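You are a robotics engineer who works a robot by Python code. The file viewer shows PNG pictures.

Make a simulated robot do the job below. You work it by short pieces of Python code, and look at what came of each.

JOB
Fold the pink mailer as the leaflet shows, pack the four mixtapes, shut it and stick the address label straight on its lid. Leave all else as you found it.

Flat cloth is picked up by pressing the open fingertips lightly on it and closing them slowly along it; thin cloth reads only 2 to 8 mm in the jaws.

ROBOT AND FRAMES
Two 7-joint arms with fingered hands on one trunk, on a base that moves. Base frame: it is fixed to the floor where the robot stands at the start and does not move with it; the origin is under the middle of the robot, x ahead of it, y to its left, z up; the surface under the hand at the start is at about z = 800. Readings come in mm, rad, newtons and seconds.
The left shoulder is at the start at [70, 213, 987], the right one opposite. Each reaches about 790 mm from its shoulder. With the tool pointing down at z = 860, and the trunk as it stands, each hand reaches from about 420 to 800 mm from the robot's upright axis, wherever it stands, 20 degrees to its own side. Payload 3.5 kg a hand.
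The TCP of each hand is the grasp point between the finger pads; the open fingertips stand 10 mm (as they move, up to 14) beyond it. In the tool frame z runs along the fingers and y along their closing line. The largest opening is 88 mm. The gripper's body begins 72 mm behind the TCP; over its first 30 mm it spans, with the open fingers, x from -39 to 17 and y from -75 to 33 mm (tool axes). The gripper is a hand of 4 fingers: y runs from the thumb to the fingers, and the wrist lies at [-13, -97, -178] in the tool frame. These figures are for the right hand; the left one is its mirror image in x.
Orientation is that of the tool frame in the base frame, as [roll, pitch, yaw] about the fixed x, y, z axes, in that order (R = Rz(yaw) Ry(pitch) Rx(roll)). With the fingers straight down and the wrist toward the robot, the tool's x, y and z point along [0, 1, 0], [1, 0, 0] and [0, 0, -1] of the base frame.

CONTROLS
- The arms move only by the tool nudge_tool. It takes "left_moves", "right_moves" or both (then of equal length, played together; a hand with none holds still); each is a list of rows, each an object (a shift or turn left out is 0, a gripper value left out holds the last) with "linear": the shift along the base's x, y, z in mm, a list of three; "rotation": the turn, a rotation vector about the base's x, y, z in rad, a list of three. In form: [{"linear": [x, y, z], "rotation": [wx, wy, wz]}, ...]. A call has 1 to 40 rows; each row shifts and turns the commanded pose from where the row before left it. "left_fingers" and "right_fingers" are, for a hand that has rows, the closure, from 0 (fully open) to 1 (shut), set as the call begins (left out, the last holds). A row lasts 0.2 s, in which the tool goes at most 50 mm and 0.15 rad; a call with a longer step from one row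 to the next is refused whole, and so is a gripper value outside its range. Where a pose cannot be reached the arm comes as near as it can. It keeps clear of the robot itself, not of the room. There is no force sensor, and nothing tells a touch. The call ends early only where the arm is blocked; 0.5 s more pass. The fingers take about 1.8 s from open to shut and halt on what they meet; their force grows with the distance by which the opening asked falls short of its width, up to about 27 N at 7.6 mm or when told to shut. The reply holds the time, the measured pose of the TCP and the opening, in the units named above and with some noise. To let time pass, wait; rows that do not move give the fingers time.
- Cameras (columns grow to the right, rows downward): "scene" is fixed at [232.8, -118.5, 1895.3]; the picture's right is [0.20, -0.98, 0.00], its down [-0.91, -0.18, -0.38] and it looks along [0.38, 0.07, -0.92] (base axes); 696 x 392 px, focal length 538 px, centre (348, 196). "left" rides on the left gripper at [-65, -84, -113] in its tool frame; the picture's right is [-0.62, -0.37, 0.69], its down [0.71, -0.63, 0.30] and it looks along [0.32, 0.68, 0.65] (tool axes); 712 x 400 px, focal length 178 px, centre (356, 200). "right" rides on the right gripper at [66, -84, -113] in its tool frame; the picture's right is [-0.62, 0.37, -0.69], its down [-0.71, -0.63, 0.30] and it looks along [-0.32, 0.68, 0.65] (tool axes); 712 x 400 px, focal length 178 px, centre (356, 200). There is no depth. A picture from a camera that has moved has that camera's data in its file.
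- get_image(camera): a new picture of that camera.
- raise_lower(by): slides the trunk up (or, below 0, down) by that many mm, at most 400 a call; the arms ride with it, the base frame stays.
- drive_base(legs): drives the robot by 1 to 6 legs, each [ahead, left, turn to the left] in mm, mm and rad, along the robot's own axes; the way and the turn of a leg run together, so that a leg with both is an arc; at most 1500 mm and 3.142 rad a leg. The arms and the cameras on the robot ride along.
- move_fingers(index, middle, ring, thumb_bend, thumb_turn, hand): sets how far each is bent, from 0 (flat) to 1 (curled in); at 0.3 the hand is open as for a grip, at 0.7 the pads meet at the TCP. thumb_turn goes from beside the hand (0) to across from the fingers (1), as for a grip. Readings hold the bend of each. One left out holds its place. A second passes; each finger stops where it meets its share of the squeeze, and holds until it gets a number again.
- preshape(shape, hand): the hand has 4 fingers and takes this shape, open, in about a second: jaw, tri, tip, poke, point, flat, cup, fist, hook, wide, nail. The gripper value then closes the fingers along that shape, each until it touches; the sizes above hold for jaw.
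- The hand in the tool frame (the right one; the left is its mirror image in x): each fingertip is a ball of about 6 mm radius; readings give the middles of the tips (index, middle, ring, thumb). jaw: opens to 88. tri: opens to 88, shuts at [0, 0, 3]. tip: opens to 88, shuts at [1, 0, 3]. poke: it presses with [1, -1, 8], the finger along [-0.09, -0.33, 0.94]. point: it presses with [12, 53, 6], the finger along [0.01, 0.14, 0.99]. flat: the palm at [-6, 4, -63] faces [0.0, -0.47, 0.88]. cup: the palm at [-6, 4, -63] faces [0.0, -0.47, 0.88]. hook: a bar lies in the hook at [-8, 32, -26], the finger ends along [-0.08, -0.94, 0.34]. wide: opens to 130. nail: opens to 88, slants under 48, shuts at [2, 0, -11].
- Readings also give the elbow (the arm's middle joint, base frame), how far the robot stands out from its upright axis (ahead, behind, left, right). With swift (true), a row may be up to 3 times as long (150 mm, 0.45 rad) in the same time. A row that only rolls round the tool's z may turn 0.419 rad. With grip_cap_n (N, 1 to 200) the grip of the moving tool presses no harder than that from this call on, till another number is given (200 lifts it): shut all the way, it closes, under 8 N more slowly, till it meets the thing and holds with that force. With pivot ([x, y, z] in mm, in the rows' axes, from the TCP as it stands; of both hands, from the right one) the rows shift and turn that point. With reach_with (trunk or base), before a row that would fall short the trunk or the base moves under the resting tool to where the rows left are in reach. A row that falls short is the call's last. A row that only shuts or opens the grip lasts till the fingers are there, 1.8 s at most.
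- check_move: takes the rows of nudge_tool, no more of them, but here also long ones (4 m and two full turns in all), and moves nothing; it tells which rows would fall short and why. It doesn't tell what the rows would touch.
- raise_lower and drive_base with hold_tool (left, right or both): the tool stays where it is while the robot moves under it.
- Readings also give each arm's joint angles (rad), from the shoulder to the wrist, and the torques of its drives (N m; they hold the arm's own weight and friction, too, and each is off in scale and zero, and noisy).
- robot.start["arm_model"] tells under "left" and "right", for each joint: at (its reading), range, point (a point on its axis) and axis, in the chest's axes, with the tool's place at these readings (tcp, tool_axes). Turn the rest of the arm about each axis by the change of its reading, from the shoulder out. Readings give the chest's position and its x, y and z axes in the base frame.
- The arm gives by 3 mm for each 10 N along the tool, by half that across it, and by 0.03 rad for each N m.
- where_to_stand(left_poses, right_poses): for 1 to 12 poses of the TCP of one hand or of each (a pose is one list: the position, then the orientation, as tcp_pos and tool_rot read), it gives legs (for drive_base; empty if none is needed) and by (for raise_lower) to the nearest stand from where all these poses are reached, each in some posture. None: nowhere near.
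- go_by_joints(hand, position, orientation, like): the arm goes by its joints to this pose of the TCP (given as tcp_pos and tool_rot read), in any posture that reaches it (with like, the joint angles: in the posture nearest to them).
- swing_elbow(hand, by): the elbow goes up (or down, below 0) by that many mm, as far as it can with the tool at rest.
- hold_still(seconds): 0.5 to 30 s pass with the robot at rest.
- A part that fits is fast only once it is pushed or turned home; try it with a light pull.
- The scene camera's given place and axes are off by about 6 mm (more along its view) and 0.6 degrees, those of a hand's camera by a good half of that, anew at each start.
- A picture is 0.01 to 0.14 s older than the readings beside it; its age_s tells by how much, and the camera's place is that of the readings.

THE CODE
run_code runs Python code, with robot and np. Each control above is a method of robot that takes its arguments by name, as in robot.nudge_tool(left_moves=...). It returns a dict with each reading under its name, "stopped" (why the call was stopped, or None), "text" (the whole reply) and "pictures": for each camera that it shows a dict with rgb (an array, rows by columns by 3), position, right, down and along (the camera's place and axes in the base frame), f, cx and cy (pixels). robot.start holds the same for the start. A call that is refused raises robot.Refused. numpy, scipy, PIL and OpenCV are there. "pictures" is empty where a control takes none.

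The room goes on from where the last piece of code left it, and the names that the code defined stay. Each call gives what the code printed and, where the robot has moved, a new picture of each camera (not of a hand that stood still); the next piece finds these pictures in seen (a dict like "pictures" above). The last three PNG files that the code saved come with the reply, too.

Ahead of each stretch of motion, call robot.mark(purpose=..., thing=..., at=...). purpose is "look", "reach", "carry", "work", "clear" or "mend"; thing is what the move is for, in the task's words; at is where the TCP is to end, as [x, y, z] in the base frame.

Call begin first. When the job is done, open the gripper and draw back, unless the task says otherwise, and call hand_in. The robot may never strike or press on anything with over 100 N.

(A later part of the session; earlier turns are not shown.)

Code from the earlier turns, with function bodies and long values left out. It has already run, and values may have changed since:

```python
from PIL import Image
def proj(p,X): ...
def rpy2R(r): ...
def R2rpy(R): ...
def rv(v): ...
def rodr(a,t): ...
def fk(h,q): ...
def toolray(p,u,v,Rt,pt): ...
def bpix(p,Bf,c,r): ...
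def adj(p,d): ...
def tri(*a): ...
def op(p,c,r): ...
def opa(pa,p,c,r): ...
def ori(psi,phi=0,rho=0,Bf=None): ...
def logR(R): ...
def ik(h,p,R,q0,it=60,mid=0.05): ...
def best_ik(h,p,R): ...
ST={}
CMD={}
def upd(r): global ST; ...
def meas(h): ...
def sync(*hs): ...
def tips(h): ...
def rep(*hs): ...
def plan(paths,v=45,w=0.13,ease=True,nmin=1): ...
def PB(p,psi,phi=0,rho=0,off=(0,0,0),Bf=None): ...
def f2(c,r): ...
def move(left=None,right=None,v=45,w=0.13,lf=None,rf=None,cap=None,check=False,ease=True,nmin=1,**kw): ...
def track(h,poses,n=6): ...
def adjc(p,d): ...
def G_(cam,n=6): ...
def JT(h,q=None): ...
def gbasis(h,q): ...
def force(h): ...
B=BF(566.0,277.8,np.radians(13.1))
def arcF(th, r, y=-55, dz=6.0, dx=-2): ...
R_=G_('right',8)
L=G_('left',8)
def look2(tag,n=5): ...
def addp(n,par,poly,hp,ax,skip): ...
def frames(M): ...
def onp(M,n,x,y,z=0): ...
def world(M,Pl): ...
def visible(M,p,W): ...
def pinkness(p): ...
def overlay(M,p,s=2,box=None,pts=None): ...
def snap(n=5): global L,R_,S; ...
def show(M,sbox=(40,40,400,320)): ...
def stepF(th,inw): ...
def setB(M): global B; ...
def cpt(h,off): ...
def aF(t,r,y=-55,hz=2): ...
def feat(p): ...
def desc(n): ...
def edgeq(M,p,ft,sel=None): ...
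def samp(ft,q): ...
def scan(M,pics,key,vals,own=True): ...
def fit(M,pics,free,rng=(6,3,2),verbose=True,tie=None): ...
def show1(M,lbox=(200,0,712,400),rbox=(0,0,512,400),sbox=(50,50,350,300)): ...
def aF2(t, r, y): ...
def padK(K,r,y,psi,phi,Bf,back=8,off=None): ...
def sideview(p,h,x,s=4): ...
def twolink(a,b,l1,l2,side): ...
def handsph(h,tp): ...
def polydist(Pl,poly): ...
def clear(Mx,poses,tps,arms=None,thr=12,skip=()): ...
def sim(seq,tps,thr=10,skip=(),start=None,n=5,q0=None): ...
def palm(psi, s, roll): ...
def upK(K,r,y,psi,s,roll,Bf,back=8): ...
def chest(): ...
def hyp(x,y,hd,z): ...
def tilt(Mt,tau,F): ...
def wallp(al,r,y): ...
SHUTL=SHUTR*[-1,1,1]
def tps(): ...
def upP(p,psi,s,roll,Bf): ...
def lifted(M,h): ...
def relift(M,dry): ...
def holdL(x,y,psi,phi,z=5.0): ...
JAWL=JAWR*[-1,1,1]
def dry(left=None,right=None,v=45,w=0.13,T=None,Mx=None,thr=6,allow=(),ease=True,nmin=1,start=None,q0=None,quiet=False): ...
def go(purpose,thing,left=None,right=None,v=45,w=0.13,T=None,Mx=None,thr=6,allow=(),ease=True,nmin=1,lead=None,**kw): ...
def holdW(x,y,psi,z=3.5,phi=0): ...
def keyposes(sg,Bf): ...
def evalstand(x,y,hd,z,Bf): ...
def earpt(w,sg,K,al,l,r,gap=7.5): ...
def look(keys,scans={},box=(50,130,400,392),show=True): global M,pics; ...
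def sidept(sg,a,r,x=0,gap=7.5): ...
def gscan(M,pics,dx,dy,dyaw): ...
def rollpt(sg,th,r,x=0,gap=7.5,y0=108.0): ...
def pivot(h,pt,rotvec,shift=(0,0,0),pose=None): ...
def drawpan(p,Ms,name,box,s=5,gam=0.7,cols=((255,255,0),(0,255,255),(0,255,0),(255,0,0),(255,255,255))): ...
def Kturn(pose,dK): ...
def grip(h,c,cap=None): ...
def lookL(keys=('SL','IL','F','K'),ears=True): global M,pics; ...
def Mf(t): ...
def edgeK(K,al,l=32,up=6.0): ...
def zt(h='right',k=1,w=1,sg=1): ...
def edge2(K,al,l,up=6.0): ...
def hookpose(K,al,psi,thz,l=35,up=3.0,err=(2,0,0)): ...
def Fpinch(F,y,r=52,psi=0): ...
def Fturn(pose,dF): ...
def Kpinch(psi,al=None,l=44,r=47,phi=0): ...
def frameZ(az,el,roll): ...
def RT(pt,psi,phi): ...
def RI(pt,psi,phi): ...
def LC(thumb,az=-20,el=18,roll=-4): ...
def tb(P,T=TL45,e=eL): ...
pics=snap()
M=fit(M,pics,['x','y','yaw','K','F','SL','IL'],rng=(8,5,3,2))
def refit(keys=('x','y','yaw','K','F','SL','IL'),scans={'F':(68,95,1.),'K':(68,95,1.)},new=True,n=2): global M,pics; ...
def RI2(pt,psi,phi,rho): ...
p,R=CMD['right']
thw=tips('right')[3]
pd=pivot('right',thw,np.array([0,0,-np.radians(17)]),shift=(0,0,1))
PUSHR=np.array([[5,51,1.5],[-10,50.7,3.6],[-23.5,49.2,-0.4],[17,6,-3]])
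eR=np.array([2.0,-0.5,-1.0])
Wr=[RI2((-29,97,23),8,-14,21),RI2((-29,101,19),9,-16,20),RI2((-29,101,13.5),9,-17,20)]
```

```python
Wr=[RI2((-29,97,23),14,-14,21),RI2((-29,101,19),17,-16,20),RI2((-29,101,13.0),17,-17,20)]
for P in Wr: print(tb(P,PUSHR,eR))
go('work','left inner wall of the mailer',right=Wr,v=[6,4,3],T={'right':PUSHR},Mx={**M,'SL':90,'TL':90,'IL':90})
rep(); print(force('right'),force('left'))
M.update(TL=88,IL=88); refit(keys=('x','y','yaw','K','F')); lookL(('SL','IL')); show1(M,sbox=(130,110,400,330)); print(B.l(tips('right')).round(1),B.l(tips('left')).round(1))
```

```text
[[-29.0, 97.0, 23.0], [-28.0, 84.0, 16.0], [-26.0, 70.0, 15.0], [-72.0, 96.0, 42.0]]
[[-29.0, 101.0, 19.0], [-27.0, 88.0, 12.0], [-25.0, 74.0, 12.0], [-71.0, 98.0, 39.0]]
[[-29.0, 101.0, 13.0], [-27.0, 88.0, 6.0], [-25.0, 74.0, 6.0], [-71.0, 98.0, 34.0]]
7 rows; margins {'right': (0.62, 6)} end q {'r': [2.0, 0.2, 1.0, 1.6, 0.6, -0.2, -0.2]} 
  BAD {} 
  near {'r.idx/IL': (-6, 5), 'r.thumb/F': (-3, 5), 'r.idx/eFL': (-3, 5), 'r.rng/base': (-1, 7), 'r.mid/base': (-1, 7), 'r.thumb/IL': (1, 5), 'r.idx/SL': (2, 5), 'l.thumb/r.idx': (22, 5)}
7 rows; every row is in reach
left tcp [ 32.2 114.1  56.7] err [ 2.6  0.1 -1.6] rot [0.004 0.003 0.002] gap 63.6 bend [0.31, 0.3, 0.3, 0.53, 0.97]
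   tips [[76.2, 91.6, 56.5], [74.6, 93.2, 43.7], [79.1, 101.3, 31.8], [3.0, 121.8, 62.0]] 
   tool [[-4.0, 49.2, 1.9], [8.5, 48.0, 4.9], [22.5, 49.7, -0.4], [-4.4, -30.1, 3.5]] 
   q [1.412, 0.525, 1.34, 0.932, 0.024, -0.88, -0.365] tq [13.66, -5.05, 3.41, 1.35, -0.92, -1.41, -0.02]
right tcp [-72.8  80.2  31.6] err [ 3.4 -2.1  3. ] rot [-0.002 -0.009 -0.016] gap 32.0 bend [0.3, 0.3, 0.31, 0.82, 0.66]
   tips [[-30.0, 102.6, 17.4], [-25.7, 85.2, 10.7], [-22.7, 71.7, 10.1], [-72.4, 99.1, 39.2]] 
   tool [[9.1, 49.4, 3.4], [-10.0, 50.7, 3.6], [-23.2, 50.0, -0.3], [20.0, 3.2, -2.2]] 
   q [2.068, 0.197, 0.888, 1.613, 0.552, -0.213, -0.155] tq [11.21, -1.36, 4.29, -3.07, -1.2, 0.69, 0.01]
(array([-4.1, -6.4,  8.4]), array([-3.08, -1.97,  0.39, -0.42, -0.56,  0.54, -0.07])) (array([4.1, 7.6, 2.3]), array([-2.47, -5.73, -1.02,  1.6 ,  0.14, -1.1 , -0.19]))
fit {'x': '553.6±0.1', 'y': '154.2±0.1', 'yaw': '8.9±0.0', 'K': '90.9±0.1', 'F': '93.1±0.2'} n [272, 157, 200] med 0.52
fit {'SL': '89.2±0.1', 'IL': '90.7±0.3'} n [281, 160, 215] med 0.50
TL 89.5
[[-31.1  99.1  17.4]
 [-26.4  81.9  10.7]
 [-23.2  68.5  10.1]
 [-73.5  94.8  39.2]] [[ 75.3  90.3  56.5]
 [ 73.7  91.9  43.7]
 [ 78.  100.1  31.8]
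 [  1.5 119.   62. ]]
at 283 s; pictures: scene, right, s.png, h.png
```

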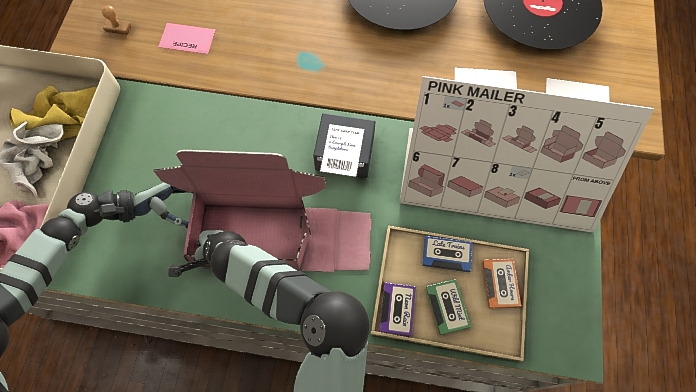

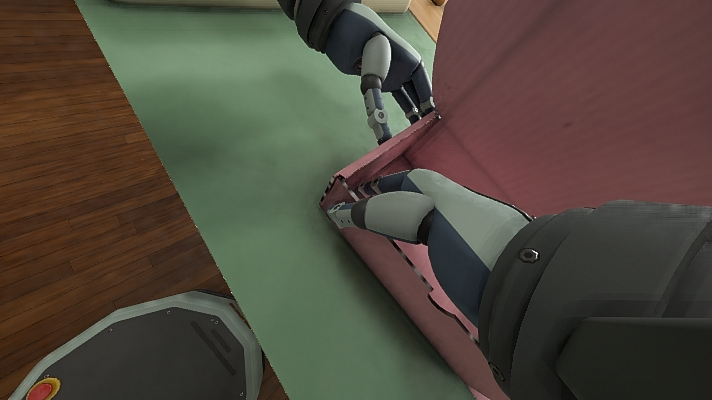

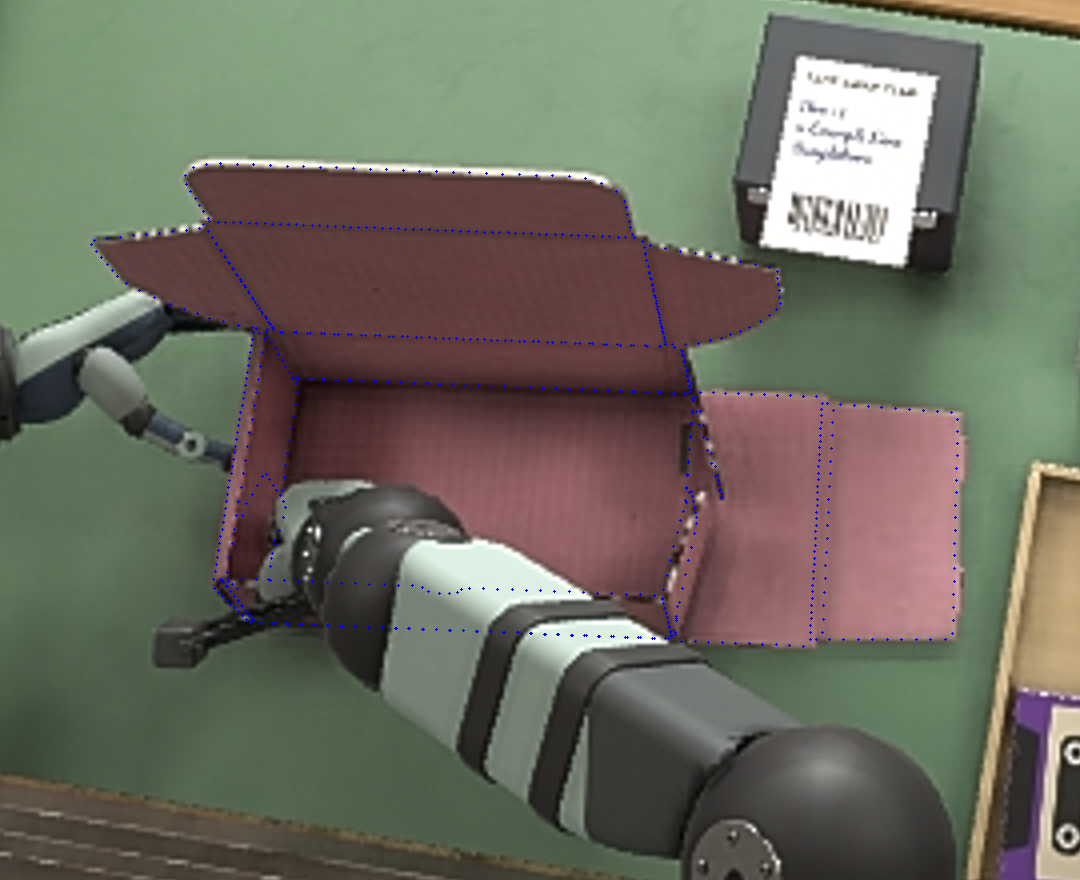

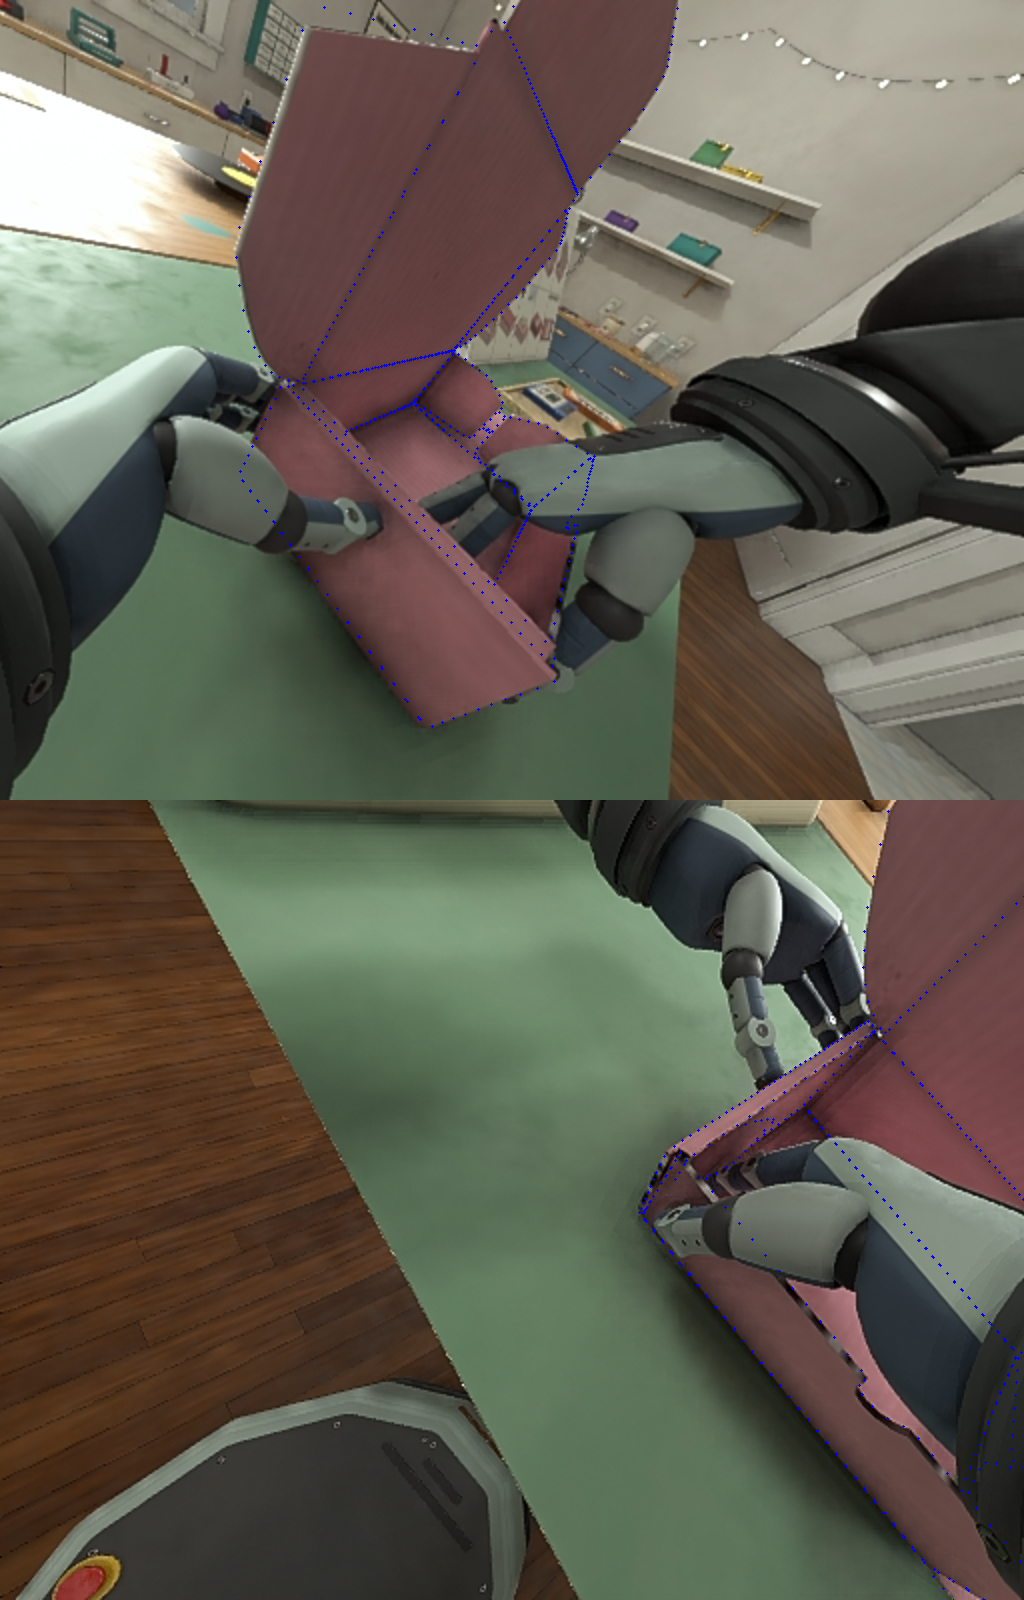

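```python
M=fit(M,pics,['dL','dR','lid'])
TL45=np.array([[-4,49,2],[8.5,48.5,4],[22.5,49.7,-0.4],[-2,-31,3.5]]); eL=np.array([0.5,-1.5,-1.7])
print(tb(CMD['left'],TL45,eL))
p,R=CMD['left']
W1=[(p+B.R@np.array([5,12,-3.]),R),LC((-6,140,56),-6,18,-4),LC((-28,144,56),-2,23,2)]
W2=[LC((-32,156,62),-2,34,24),LC((-22,160,76),-8,48,48),PB((8,112,112),-83,22),PB((12,107,92),-84,15)]
W3=[PB((13,107,40),-84,15),PB((13,107,11),-84,15)]
for P in W1+W2: print(tb(P,TL45,eL))
Mq={**M,'SL':89.5,'TL':88,'IL':92}
ok,q,cur=dry(left=W1,v=25,T={'left':TL45},thr=10,Mx=Mq)
ok,q,cur=dry(left=W2,v=30,T={'left':np.array(JAWL)},thr=10,start=cur,q0=q,Mx=Mq)
HALFL=np.array(JAWL)*0.4+np.array(SHUTL)*0.6
ok,q,cur=dry(left=W3,v=15,T={'left':HALFL},thr=10,start=cur,q0=q,Mx=Mq)
move(left=W1+W2+W3,v=30,check=True)
```

```text
fit {'dL': '2.8±0.2', 'dR': '1.1±0.4', 'lid': '-0.0±0.1'} n [275, 165, 211] med 0.50
[[73.0, 89.0, 57.0], [72.0, 91.0, 44.0], [76.0, 98.0, 32.0], [-1.0, 118.0, 60.0]]
[[78.0, 101.0, 54.0], [77.0, 103.0, 41.0], [81.0, 110.0, 29.0], [4.0, 130.0, 57.0]]
[[74.0, 134.0, 53.0], [73.0, 136.0, 41.0], [74.0, 145.0, 29.0], [-6.0, 140.0, 56.0]]
[[52.0, 141.0, 61.0], [52.0, 144.0, 49.0], [54.0, 153.0, 38.0], [-28.0, 144.0, 56.0]]
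[[40.0, 136.0, 91.0], [44.0, 140.0, 81.0], [52.0, 150.0, 73.0], [-32.0, 156.0, 62.0]]
[[23.0, 109.0, 118.0], [33.0, 113.0, 110.0], [45.0, 120.0, 108.0], [-22.0, 160.0, 76.0]]
[[10.0, 64.0, 127.0], [23.0, 65.0, 125.0], [36.0, 68.0, 129.0], [3.0, 137.0, 95.0]]
[[14.0, 57.0, 101.0], [26.0, 59.0, 99.0], [40.0, 60.0, 104.0], [7.0, 134.0, 79.0]]
5 rows; margins {'left': (0.82, 1)} end q {'l': [1.5, 0.9, 1.3, 1.6, -0.1, -0.3, -0.4]} 
  BAD {} 
  near {'l.idx/K': (1, 1), 'l.mid/K': (1, 1), 'l.mid/eKL': (3, 1), 'l.mid/SL': (3, 1), 'l.rng/K': (4, 1), 'l.idx/SL': (4, 1), 'l.rng/SL': (4, 1), 'l.idx/eKL': (5, 1), 'l.rng/eKL': (5, 1), 'l.idx/IL': (5, 1), 'l.mid/IL': (5, 1), 'l.arm/basket': (15, 3)}
15 rows; margins {'left': (0.77, 15)} end q {'l': [1.9, 0.4, 0.8, 1.1, -0.1, -0.9, -1.4]} 
  BAD {} 
  near {'l.rng/dL': (5, 7)}
7 rows; margins {'left': (0.73, 7)} end q {'l': [1.8, 0.3, 0.7, 1.0, -0.2, -0.9, -1.5]} 
  BAD {} 
  near {'l.rng/IL': (-3, 7), 'l.rng/TL': (-3, 7), 'l.palm/TL': (-2, 7), 'l.palm/IL': (-1, 7), 'l.idx/IL': (0, 7), 'l.mid/IL': (1, 7), 'l.mid/TL': (1, 7), 'l.idx/TL': (1, 7), 'l.palm/SL': (1, 7), 'l.rng/SL': (3, 7), 'l.rng/eKL': (5, 7), 'l.idx/base': (6, 7), 'l.mid/base': (6, 7), 'l.palm/eKL': (6, 7), 'l.idx/SL': (7, 7), 'l.mid/SL': (7, 7), 'l.idx/r.mid': (10, 6), 'l.idx/r.palm': (27, 1)}
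23 rows; every row is in reach
at 283 s; pictures: scene
```

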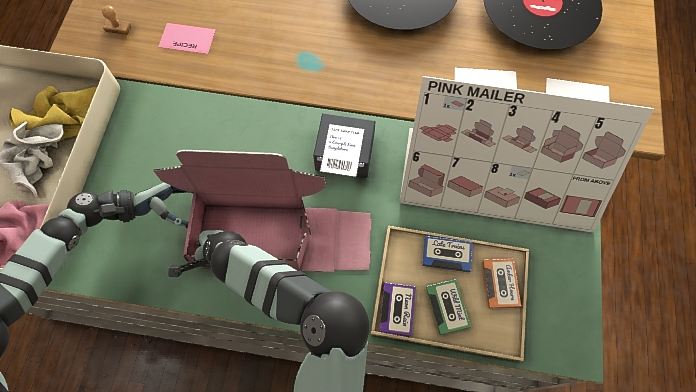

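```python
W1=[(p+B.R@np.array([7,12,-3.]),R),LC((-3,140,56),-6,18,-4),LC((-30,144,56),-2,23,2)]
go('reach','top of the left double wall',left=W1,v=25,T={'left':TL45},Mx=Mq)
upd(robot.preshape(shape='jaw',hand='left'))
refit(keys=('x','y','yaw','K','F')); lookL(('SL','IL')); print(force('right')); show1(M,sbox=(130,110,400,330))
W2=[LC((-36,156,62),-2,34,24),LC((-26,160,76),-8,48,48),PB((8,112,112),-83,22),PB((14,107,94),-84,15)]
if M['TL']+M['IL']>170:
    go('reach','top of the left double wall',left=W2,v=30,T={'left':np.array(JAWL)},lf=0.5,cap=8)
    rep(); print(force('right'),force('left'))
    refit(keys=('x','y','yaw','K','F')); lookL(('SL','IL')); show1(M,sbox=(130,110,400,330))
```

```text
5 rows; margins {'left': (0.8, 1)} end q {'l': [1.5, 0.9, 1.3, 1.6, -0.1, -0.2, -0.4]} 
  BAD {} 
  near {'l.idx/K': (3, 1), 'l.mid/K': (3, 1)}
5 rows; every row is in reach
fit {'x': '556.7±0.1', 'y': '158.9±0.1', 'yaw': '9.3±0.1', 'K': '90.8±0.1', 'F': '91.0±0.3'} n [244, 164, 207] med 0.57
fit {'SL': '89.1±0.1', 'IL': '90.4±0.3'} n [240, 159, 205] med 0.50
TL 90.1193075418941
(array([ 2.5, -0.2,  6.2]), array([-4.08, -0.61, -0.86,  1.44,  0.63, -0.79,  0.05]))
15 rows; margins {'left': (0.78, 15)} end q {'l': [1.9, 0.4, 0.8, 1.1, -0.0, -0.9, -1.5]} 
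  BAD {} 
  near {}
15 rows; every row is in reach
left tcp [ 14.6 105.6  94.2] err [ 0.6 -1.4  0.2] rot [ 0.003 -0.002 -0.002] gap 43.8 bend [0.5, 0.5, 0.5, 0.5, 1.0]
   tips [[12.4, 78.4, 98.1], [27.2, 78.0, 98.8], [39.2, 81.1, 101.8], [11.5, 133.2, 84.7]] 
   tool [[-5.0, 26.9, 3.1], [9.7, 29.0, 2.9], [22.0, 27.9, -0.4], [-0.3, -29.3, 2.1]] 
   q [1.909, 0.38, 0.843, 1.082, 0.005, -0.927, -1.513] tq [15.16, -0.81, 3.3, -2.18, -0.88, 0.22, 0.07]
right tcp [-76.8  74.   32.5] err [ 3.3 -0.3  3.9] rot [-0.003 -0.022 -0.001] gap 30.8 bend [0.3, 0.3, 0.35, 0.82, 0.66]
   tips [[-32.8, 98.8, 20.4], [-29.6, 80.3, 12.2], [-31.3, 63.2, 10.3], [-75.1, 92.2, 38.8]] 
   tool [[10.4, 50.9, 1.7], [-10.0, 50.7, 3.6], [-26.1, 44.7, 1.8], [18.5, 5.1, -2.0]] 
   q [2.061, 0.199, 0.906, 1.606, 0.565, -0.206, -0.178] tq [10.31, 0.45, 2.68, -1.06, 0.08, -0.61, 0.14]
(array([2.5, 0.5, 6.1]), array([-4.03, -0.16, -1.28,  1.58,  0.73, -0.76,  0.06])) (array([-0.9,  0.9,  2. ]), array([-1.08, -0.02, -0.61,  0.58, -0.02,  0.21,  0.01]))
fit {'x': '556.5±0.2', 'y': '159.0±0.1', 'yaw': '9.4±0.1', 'K': '90.8±0.1', 'F': '92.5±0.2'} n [208, 201, 201] med 0.58
fit {'SL': '89.3±0.1', 'IL': '90.1±0.3'} n [193, 203, 201] med 0.52
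TL 90.262012726118
at 294 s; pictures: scene, left, s.png, h.png
```

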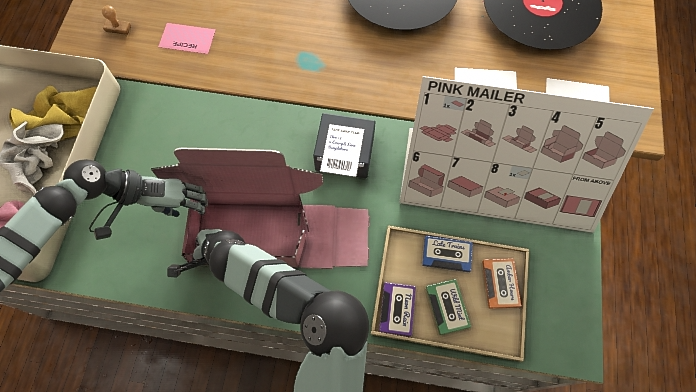

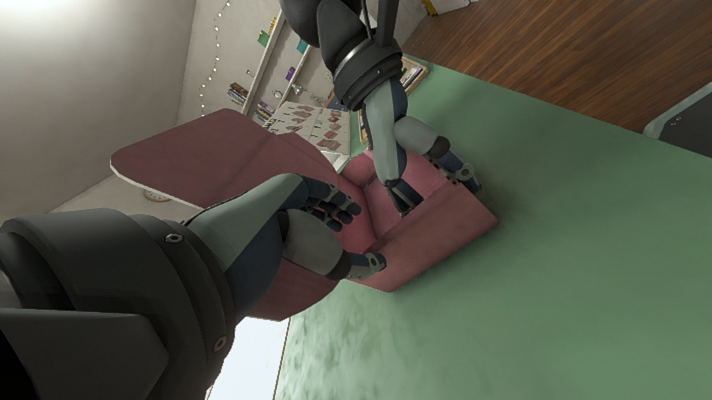

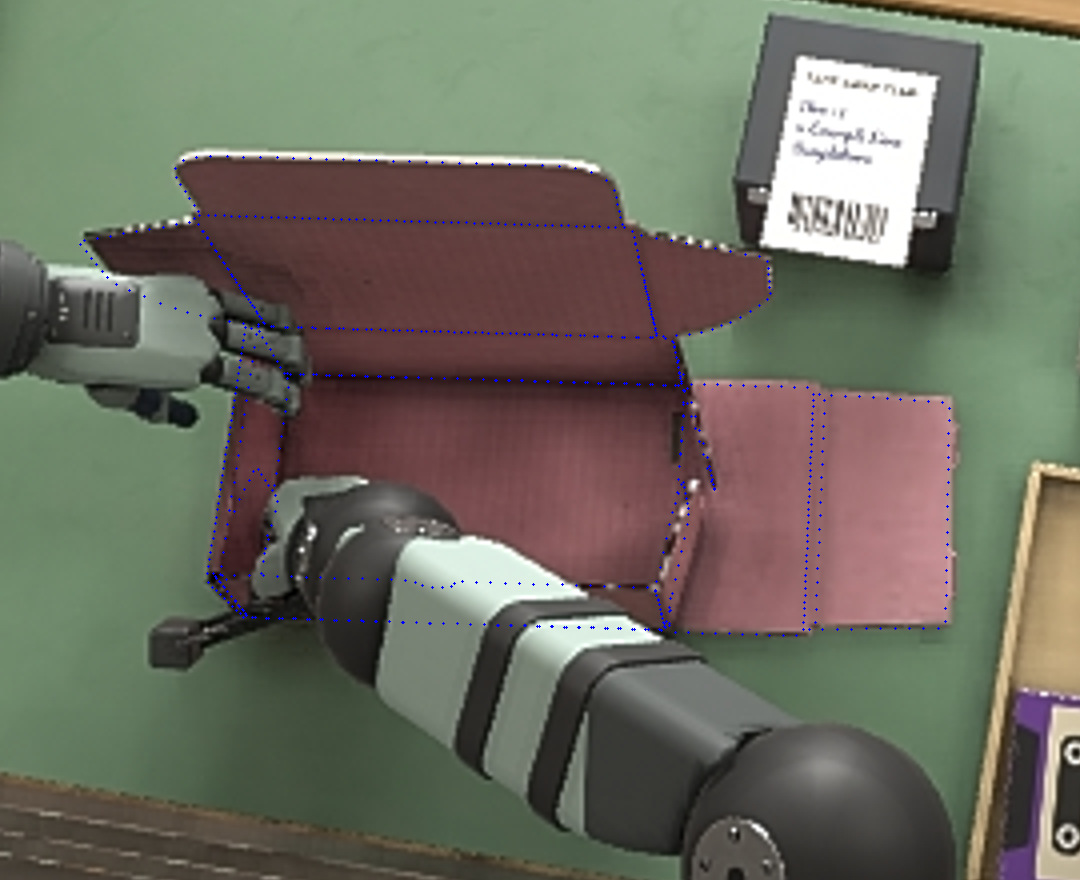

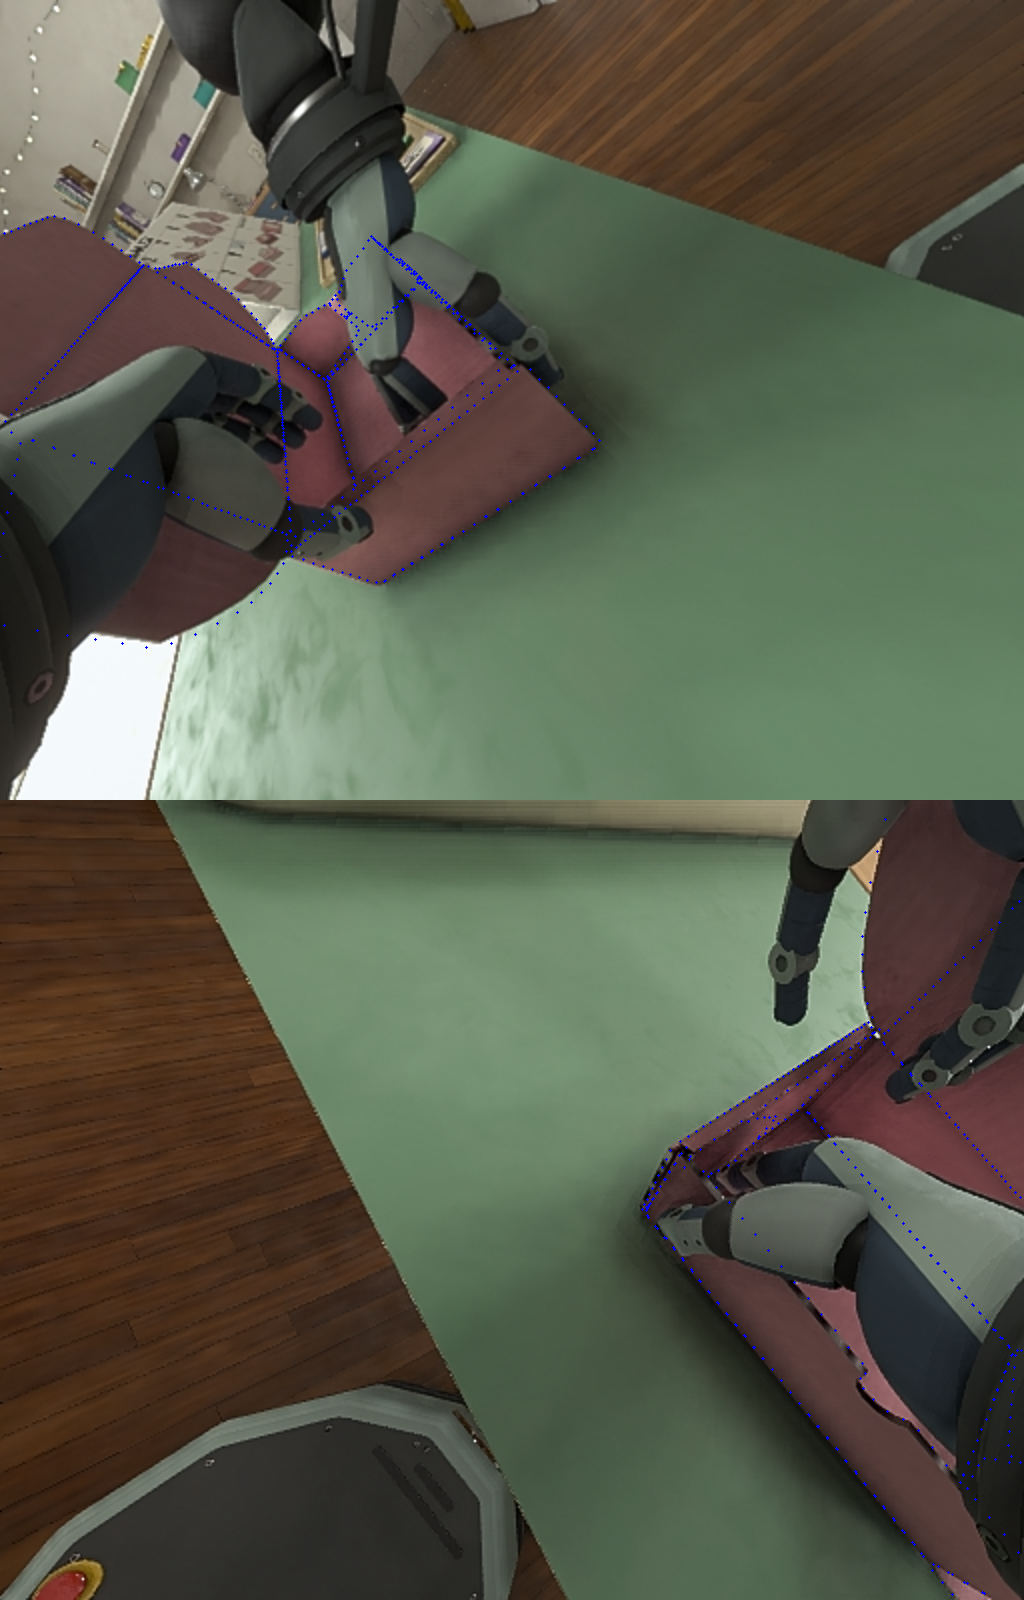

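```python
go('reach','top of the left double wall',left=[PB((15,108,50),-85,14),PB((15,108,19),-86,13)],v=[22,12],T={'left':HALFL},Mx=Mq)
robot.mark(purpose='work',thing='left inner wall and its tabs',at=[round(float(a),1) for a in CMD['left'][0]])
r=grip('left',1.0,10)
rep(); print(force('right'),force('left'))
refit(keys=('x','y','yaw','K','F')); lookL(('SL','IL')); show1(M,sbox=(130,110,400,330))
def crop(p,c,hw,hh,s):
    u=proj(p,np.array([c]))[0]; bx=(int(u[0]-hw),int(u[1]-hh),int(u[0]+hw),int(u[1]+hh))
    return np.array(Image.fromarray(p['rgb'].astype(np.uint8)).crop(bx).resize((2*hw*s,2*hh*s),Image.LANCZOS))
Image.fromarray(np.hstack([crop(R_,B.w((0,107,60)),70,70,6),crop(L,B.w((0,107,60)),70,70,6)])).save('z.png')
```

```text
6 rows; margins {'left': (0.72, 6)} end q {'l': [1.8, 0.3, 0.8, 1.0, -0.1, -0.9, -1.6]} 
  BAD {} 
  near {'l.rng/TL': (0, 6), 'l.rng/IL': (0, 6), 'l.idx/IL': (2, 6), 'l.idx/TL': (2, 6), 'l.mid/IL': (3, 6), 'l.mid/TL': (3, 6), 'l.idx/r.mid': (15, 6)}
6 rows; every row is in reach
left tcp [ 14.5 106.   15.6] err [-0.5 -2.  -3.4] rot [-0.002  0.002  0.   ] gap 6.1 bend [0.71, 0.7, 0.69, 0.64, 1.0]
   tips [[10.0, 100.6, 13.7], [23.4, 100.0, 13.8], [38.7, 100.1, 16.5], [13.9, 118.1, 10.5]] 
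   tool [[-4.9, 4.5, 3.0], [8.4, 6.0, 3.2], [23.7, 7.6, 0.8], [0.2, -13.0, 2.2]] 
   q [1.761, 0.328, 0.792, 0.997, -0.061, -0.904, -1.576] tq [15.62, -0.74, 3.18, -2.36, -1.08, 0.27, 0.05]
right tcp [-76.5  74.   32.6] err [ 3.3 -0.3  4. ] rot [-0.003 -0.022 -0.001] gap 30.7 bend [0.3, 0.3, 0.35, 0.82, 0.66]
   tips [[-32.4, 98.7, 20.5], [-29.3, 80.2, 12.3], [-31.0, 63.1, 10.4], [-74.8, 92.1, 38.9]] 
   tool [[10.4, 50.9, 1.7], [-10.0, 50.7, 3.6], [-26.1, 44.7, 1.8], [18.5, 5.1, -2.0]] 
   q [2.061, 0.199, 0.906, 1.606, 0.565, -0.206, -0.178] tq [10.58, 0.45, 2.83, -0.8, 0.1, -0.54, 0.15]
(array([2.5, 0.7, 5.7]), array([-3.76, -0.16, -1.13,  1.84,  0.75, -0.69,  0.07])) (array([-1.6,  1.9,  2.3]), array([-1.19, -0.37, -0.4 ,  0.25, -0.23,  0.32, -0.01]))
fit {'x': '557.1±0.1', 'y': '159.8±0.1', 'yaw': '9.3±0.0', 'K': '90.5±0.1', 'F': '93.0±0.1'} n [207, 166, 162] med 0.49
fit {'SL': '89.3±0.1', 'IL': '92.2±0.5'} n [199, 167, 155] med 0.50
TL 88.69911067957861
at 298 s; pictures: scene, left, s.png, h.png, z.png
```

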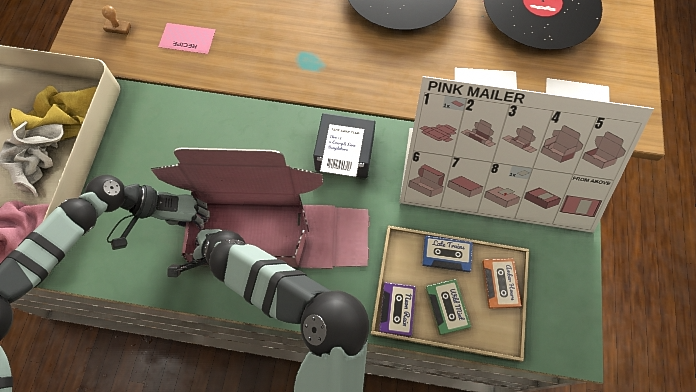

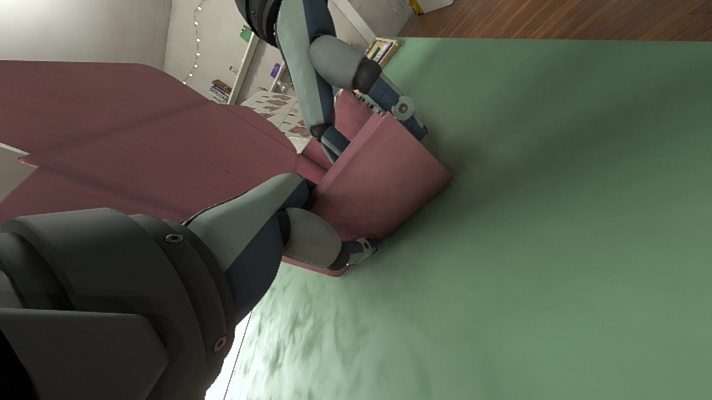

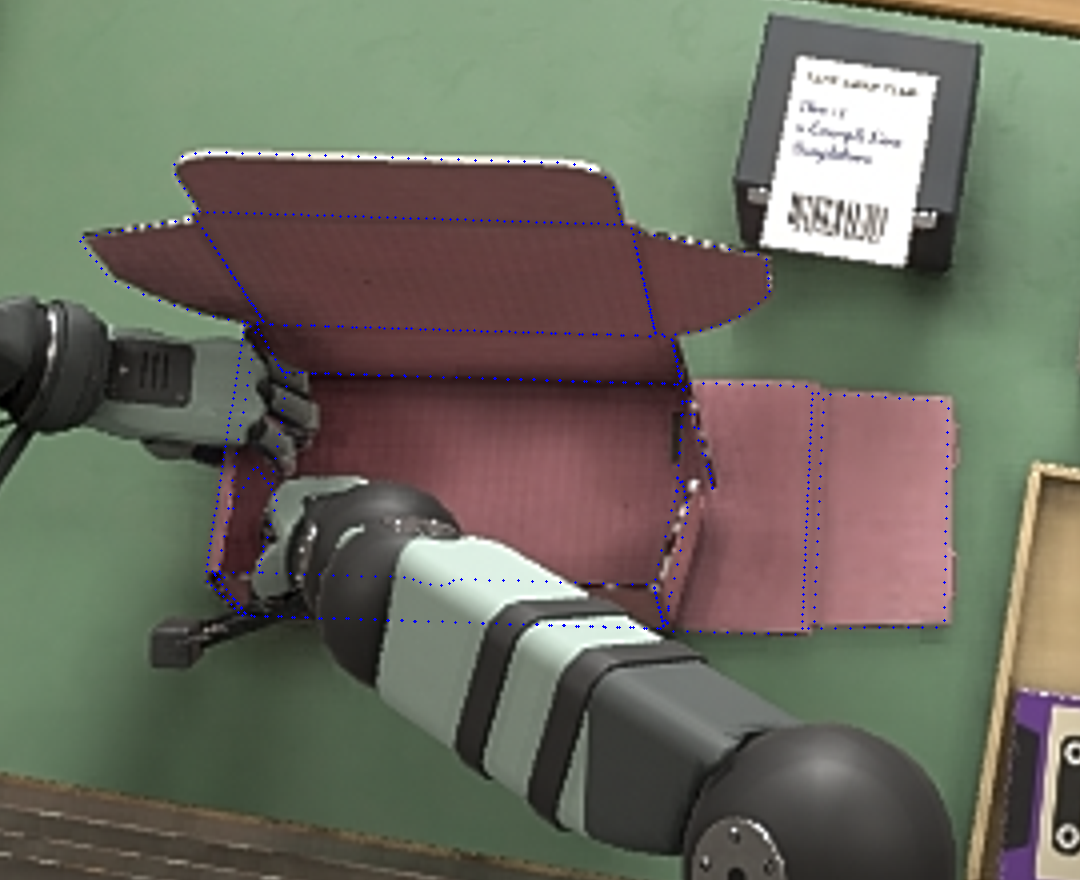

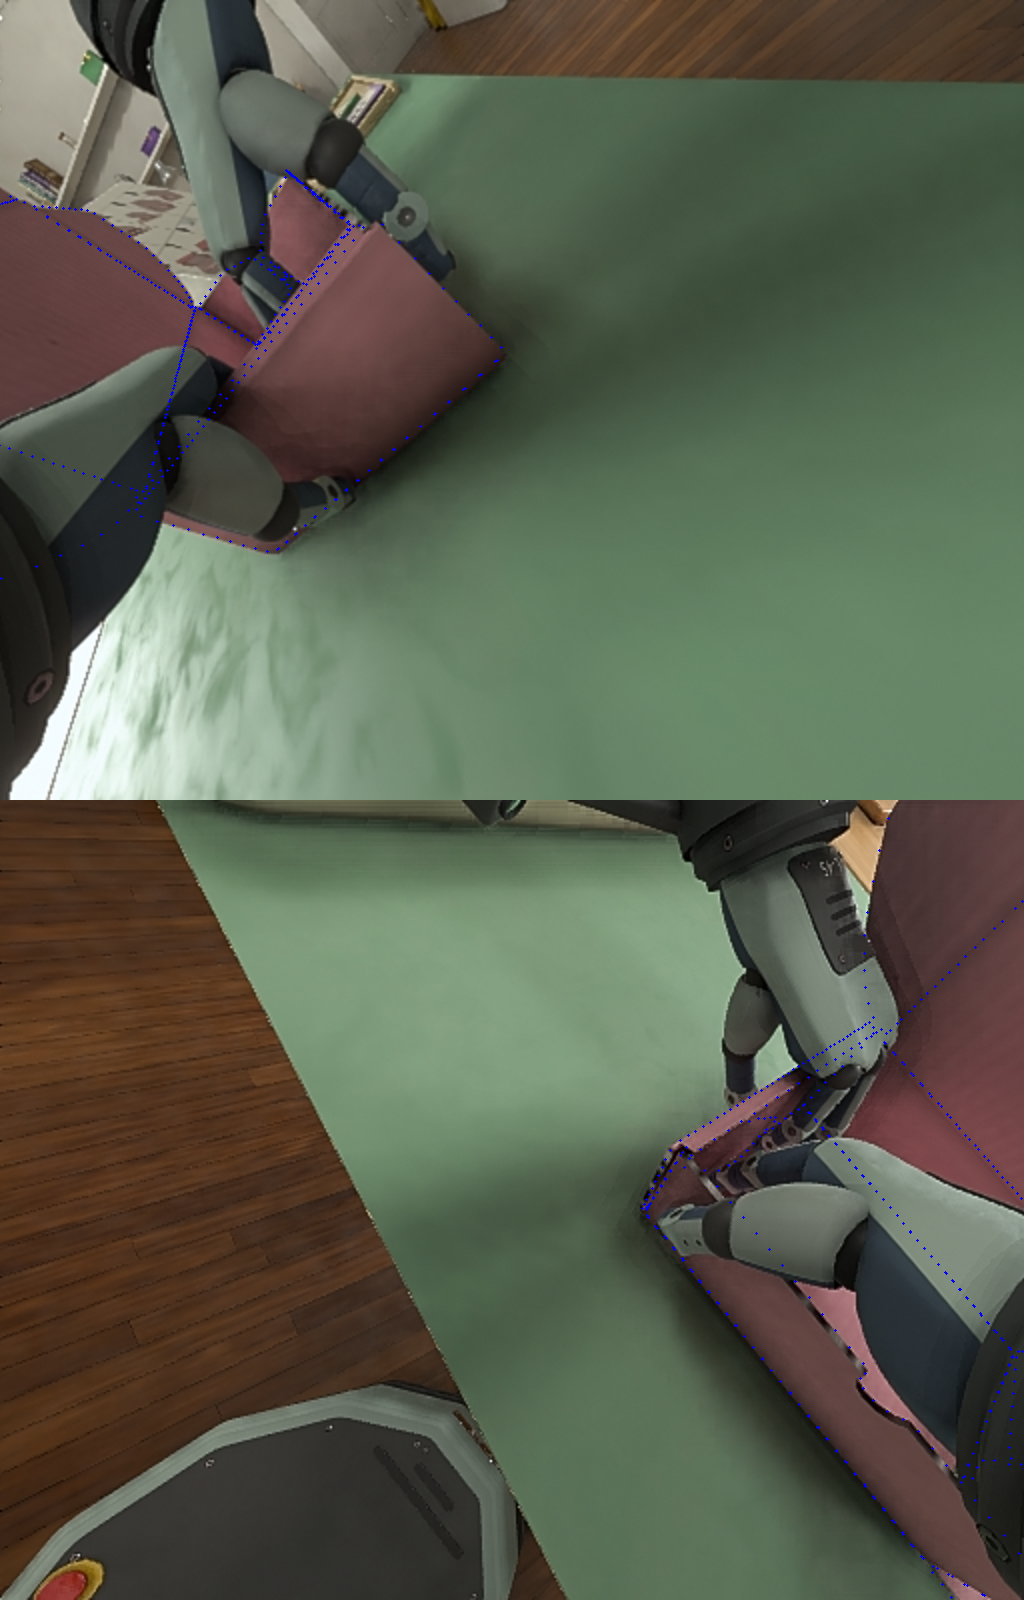

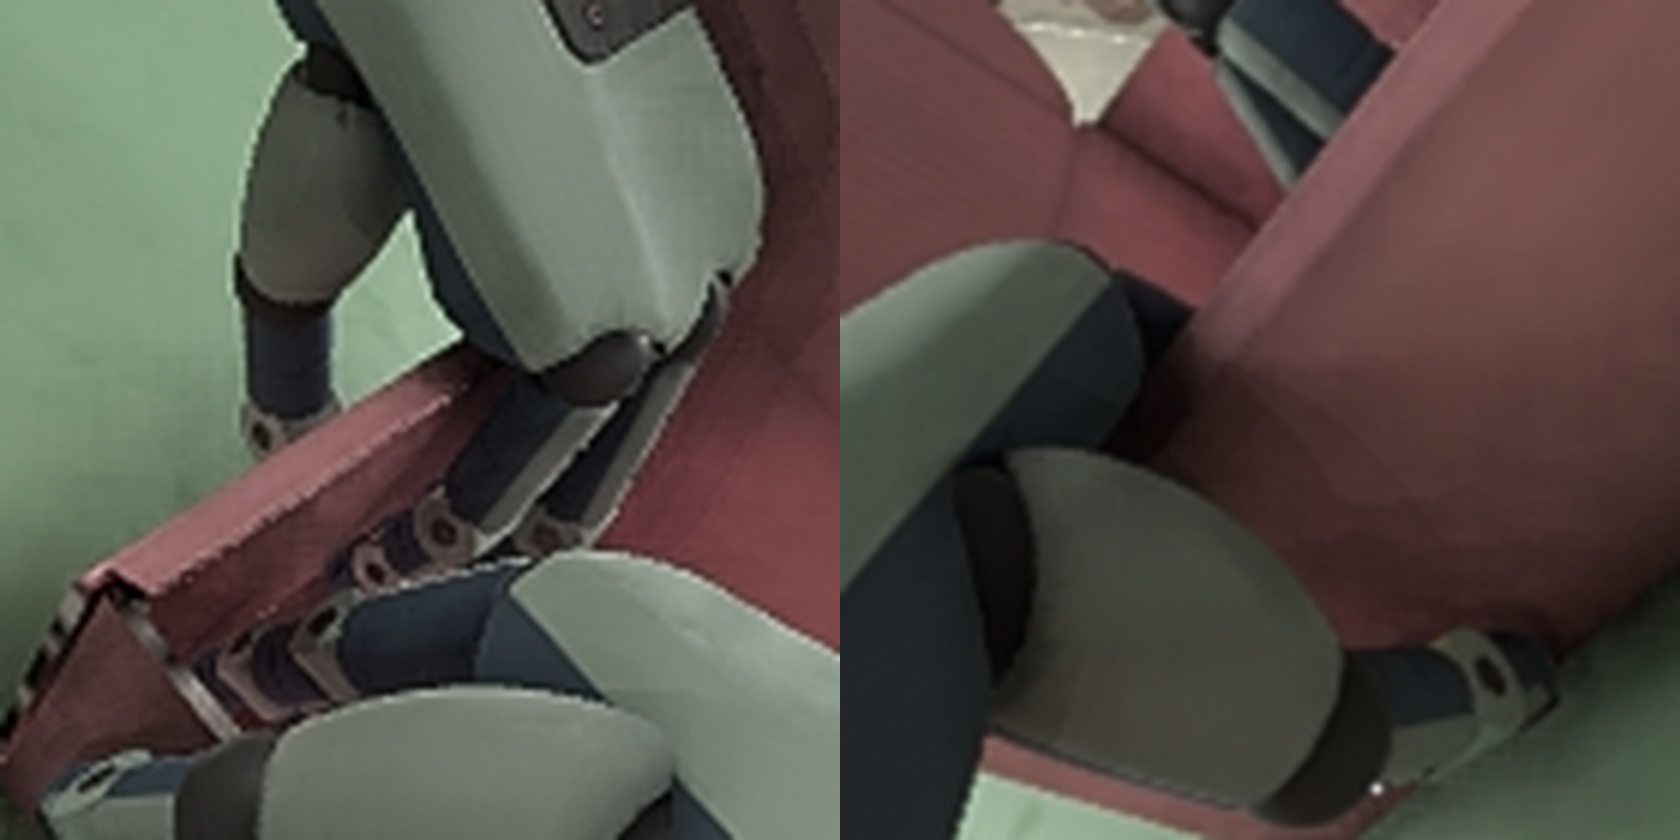

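```python
for dz in (5,4,3):
    p,R=CMD['left']
    r=go('work','left inner wall and its tabs',left=[(p+np.array([0,0,-dz]),R)],v=2.5,T={'left':np.array(ST['left_fingertips'])},Mx=Mq,allow=('table',))
    f=force('left')[0]; print('force',f,'z',B.l(meas('left')[0]).round(1),B.l(tips('left')).round(1).tolist(),ST['left_finger_gap'])
    if f[2]>24: break
pics=snap()
Image.fromarray(np.hstack([crop(R_,B.w((0,107,60)),70,70,6),crop(L,B.w((0,107,60)),70,70,6)])).save('z.png')
```

```text
3 rows; margins {'left': (0.72, 2)} end q {'l': [1.8, 0.3, 0.8, 1.0, -0.1, -0.9, -1.6]} 
  BAD {} 
  near {'l.rng/IL': (-7, 1), 'l.mid/IL': (-7, 1), 'l.idx/eKL': (-6, 1), 'l.mid/eKL': (-6, 1), 'l.idx/IL': (-6, 1), 'l.rng/eKL': (-5, 1), 'l.rng/TL': (-5, 1), 'l.idx/SL': (-3, 1), 'l.rng/SL': (-3, 1), 'l.idx/TL': (-3, 3), 'l.mid/SL': (-2, 1), 'l.mid/TL': (-2, 3), 'l.palm/TL': (1, 3), 'l.palm/IL': (2, 3), 'l.palm/SL': (2, 3), 'l.idx/r.mid': (17, 2)}
3 rows; every row is in reach
force [-4.2  5.2 10.4] z [ 12.9 106.9  17.5] [[7.4, 102.2, 16.2], [23.2, 102.0, 15.4], [36.4, 102.6, 18.4], [12.2, 119.0, 12.4]] 5.4
2 rows; margins {'left': (0.71, 2)} end q {'l': [1.7, 0.3, 0.8, 1.0, -0.1, -0.9, -1.6]} 
  BAD {} 
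  near {'l.rng/IL': (-8, 2), 'l.idx/eKL': (-7, 1), 'l.rng/eKL': (-7, 1), 'l.mid/eKL': (-7, 1), 'l.rng/TL': (-7, 1), 'l.idx/IL': (-6, 1), 'l.mid/IL': (-6, 1), 'l.idx/SL': (-4, 1), 'l.rng/SL': (-4, 1), 'l.mid/SL': (-4, 1), 'l.mid/TL': (-4, 2), 'l.idx/TL': (-3, 1), 'l.palm/TL': (-3, 2), 'l.palm/IL': (-2, 2), 'l.palm/SL': (-1, 2), 'l.idx/base': (0, 2), 'l.mid/base': (0, 2), 'l.rng/base': (3, 2), 'l.idx/r.mid': (16, 1)}
2 rows; every row is in reach
force [-6.5  5.9 15. ] z [ 14.3 103.4  16.9] [[8.8, 98.7, 15.5], [24.7, 98.5, 14.8], [37.2, 98.8, 17.4], [13.7, 115.6, 11.8]] 5.8
2 rows; margins {'left': (0.71, 1)} end q {'l': [1.7, 0.3, 0.8, 0.9, -0.1, -0.9, -1.6]} 
  BAD {} 
  near {'l.rng/IL': (-8, 1), 'l.idx/eKL': (-7, 1), 'l.rng/eKL': (-7, 1), 'l.mid/eKL': (-7, 1), 'l.rng/TL': (-6, 1), 'l.idx/IL': (-6, 1), 'l.mid/IL': (-6, 1), 'l.palm/TL': (-6, 2), 'l.palm/IL': (-5, 2), 'l.idx/SL': (-4, 1), 'l.rng/SL': (-4, 1), 'l.mid/SL': (-4, 1), 'l.idx/TL': (-4, 1), 'l.palm/SL': (-4, 2), 'l.mid/TL': (-4, 2), 'l.mid/base': (-3, 2), 'l.idx/base': (-3, 2), 'l.rng/base': (-1, 2), 'l.palm/eKL': (1, 2), 'l.idx/r.mid': (16, 1)}
2 rows; every row is in reach
force [-6.1  6.6 18.1] z [ 14.6 105.9  14.2] [[9.2, 101.2, 12.8], [25.0, 101.0, 12.1], [37.5, 101.3, 14.8], [14.0, 118.0, 9.1]] 6.2
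at 300 s; pictures: scene, z.png
```

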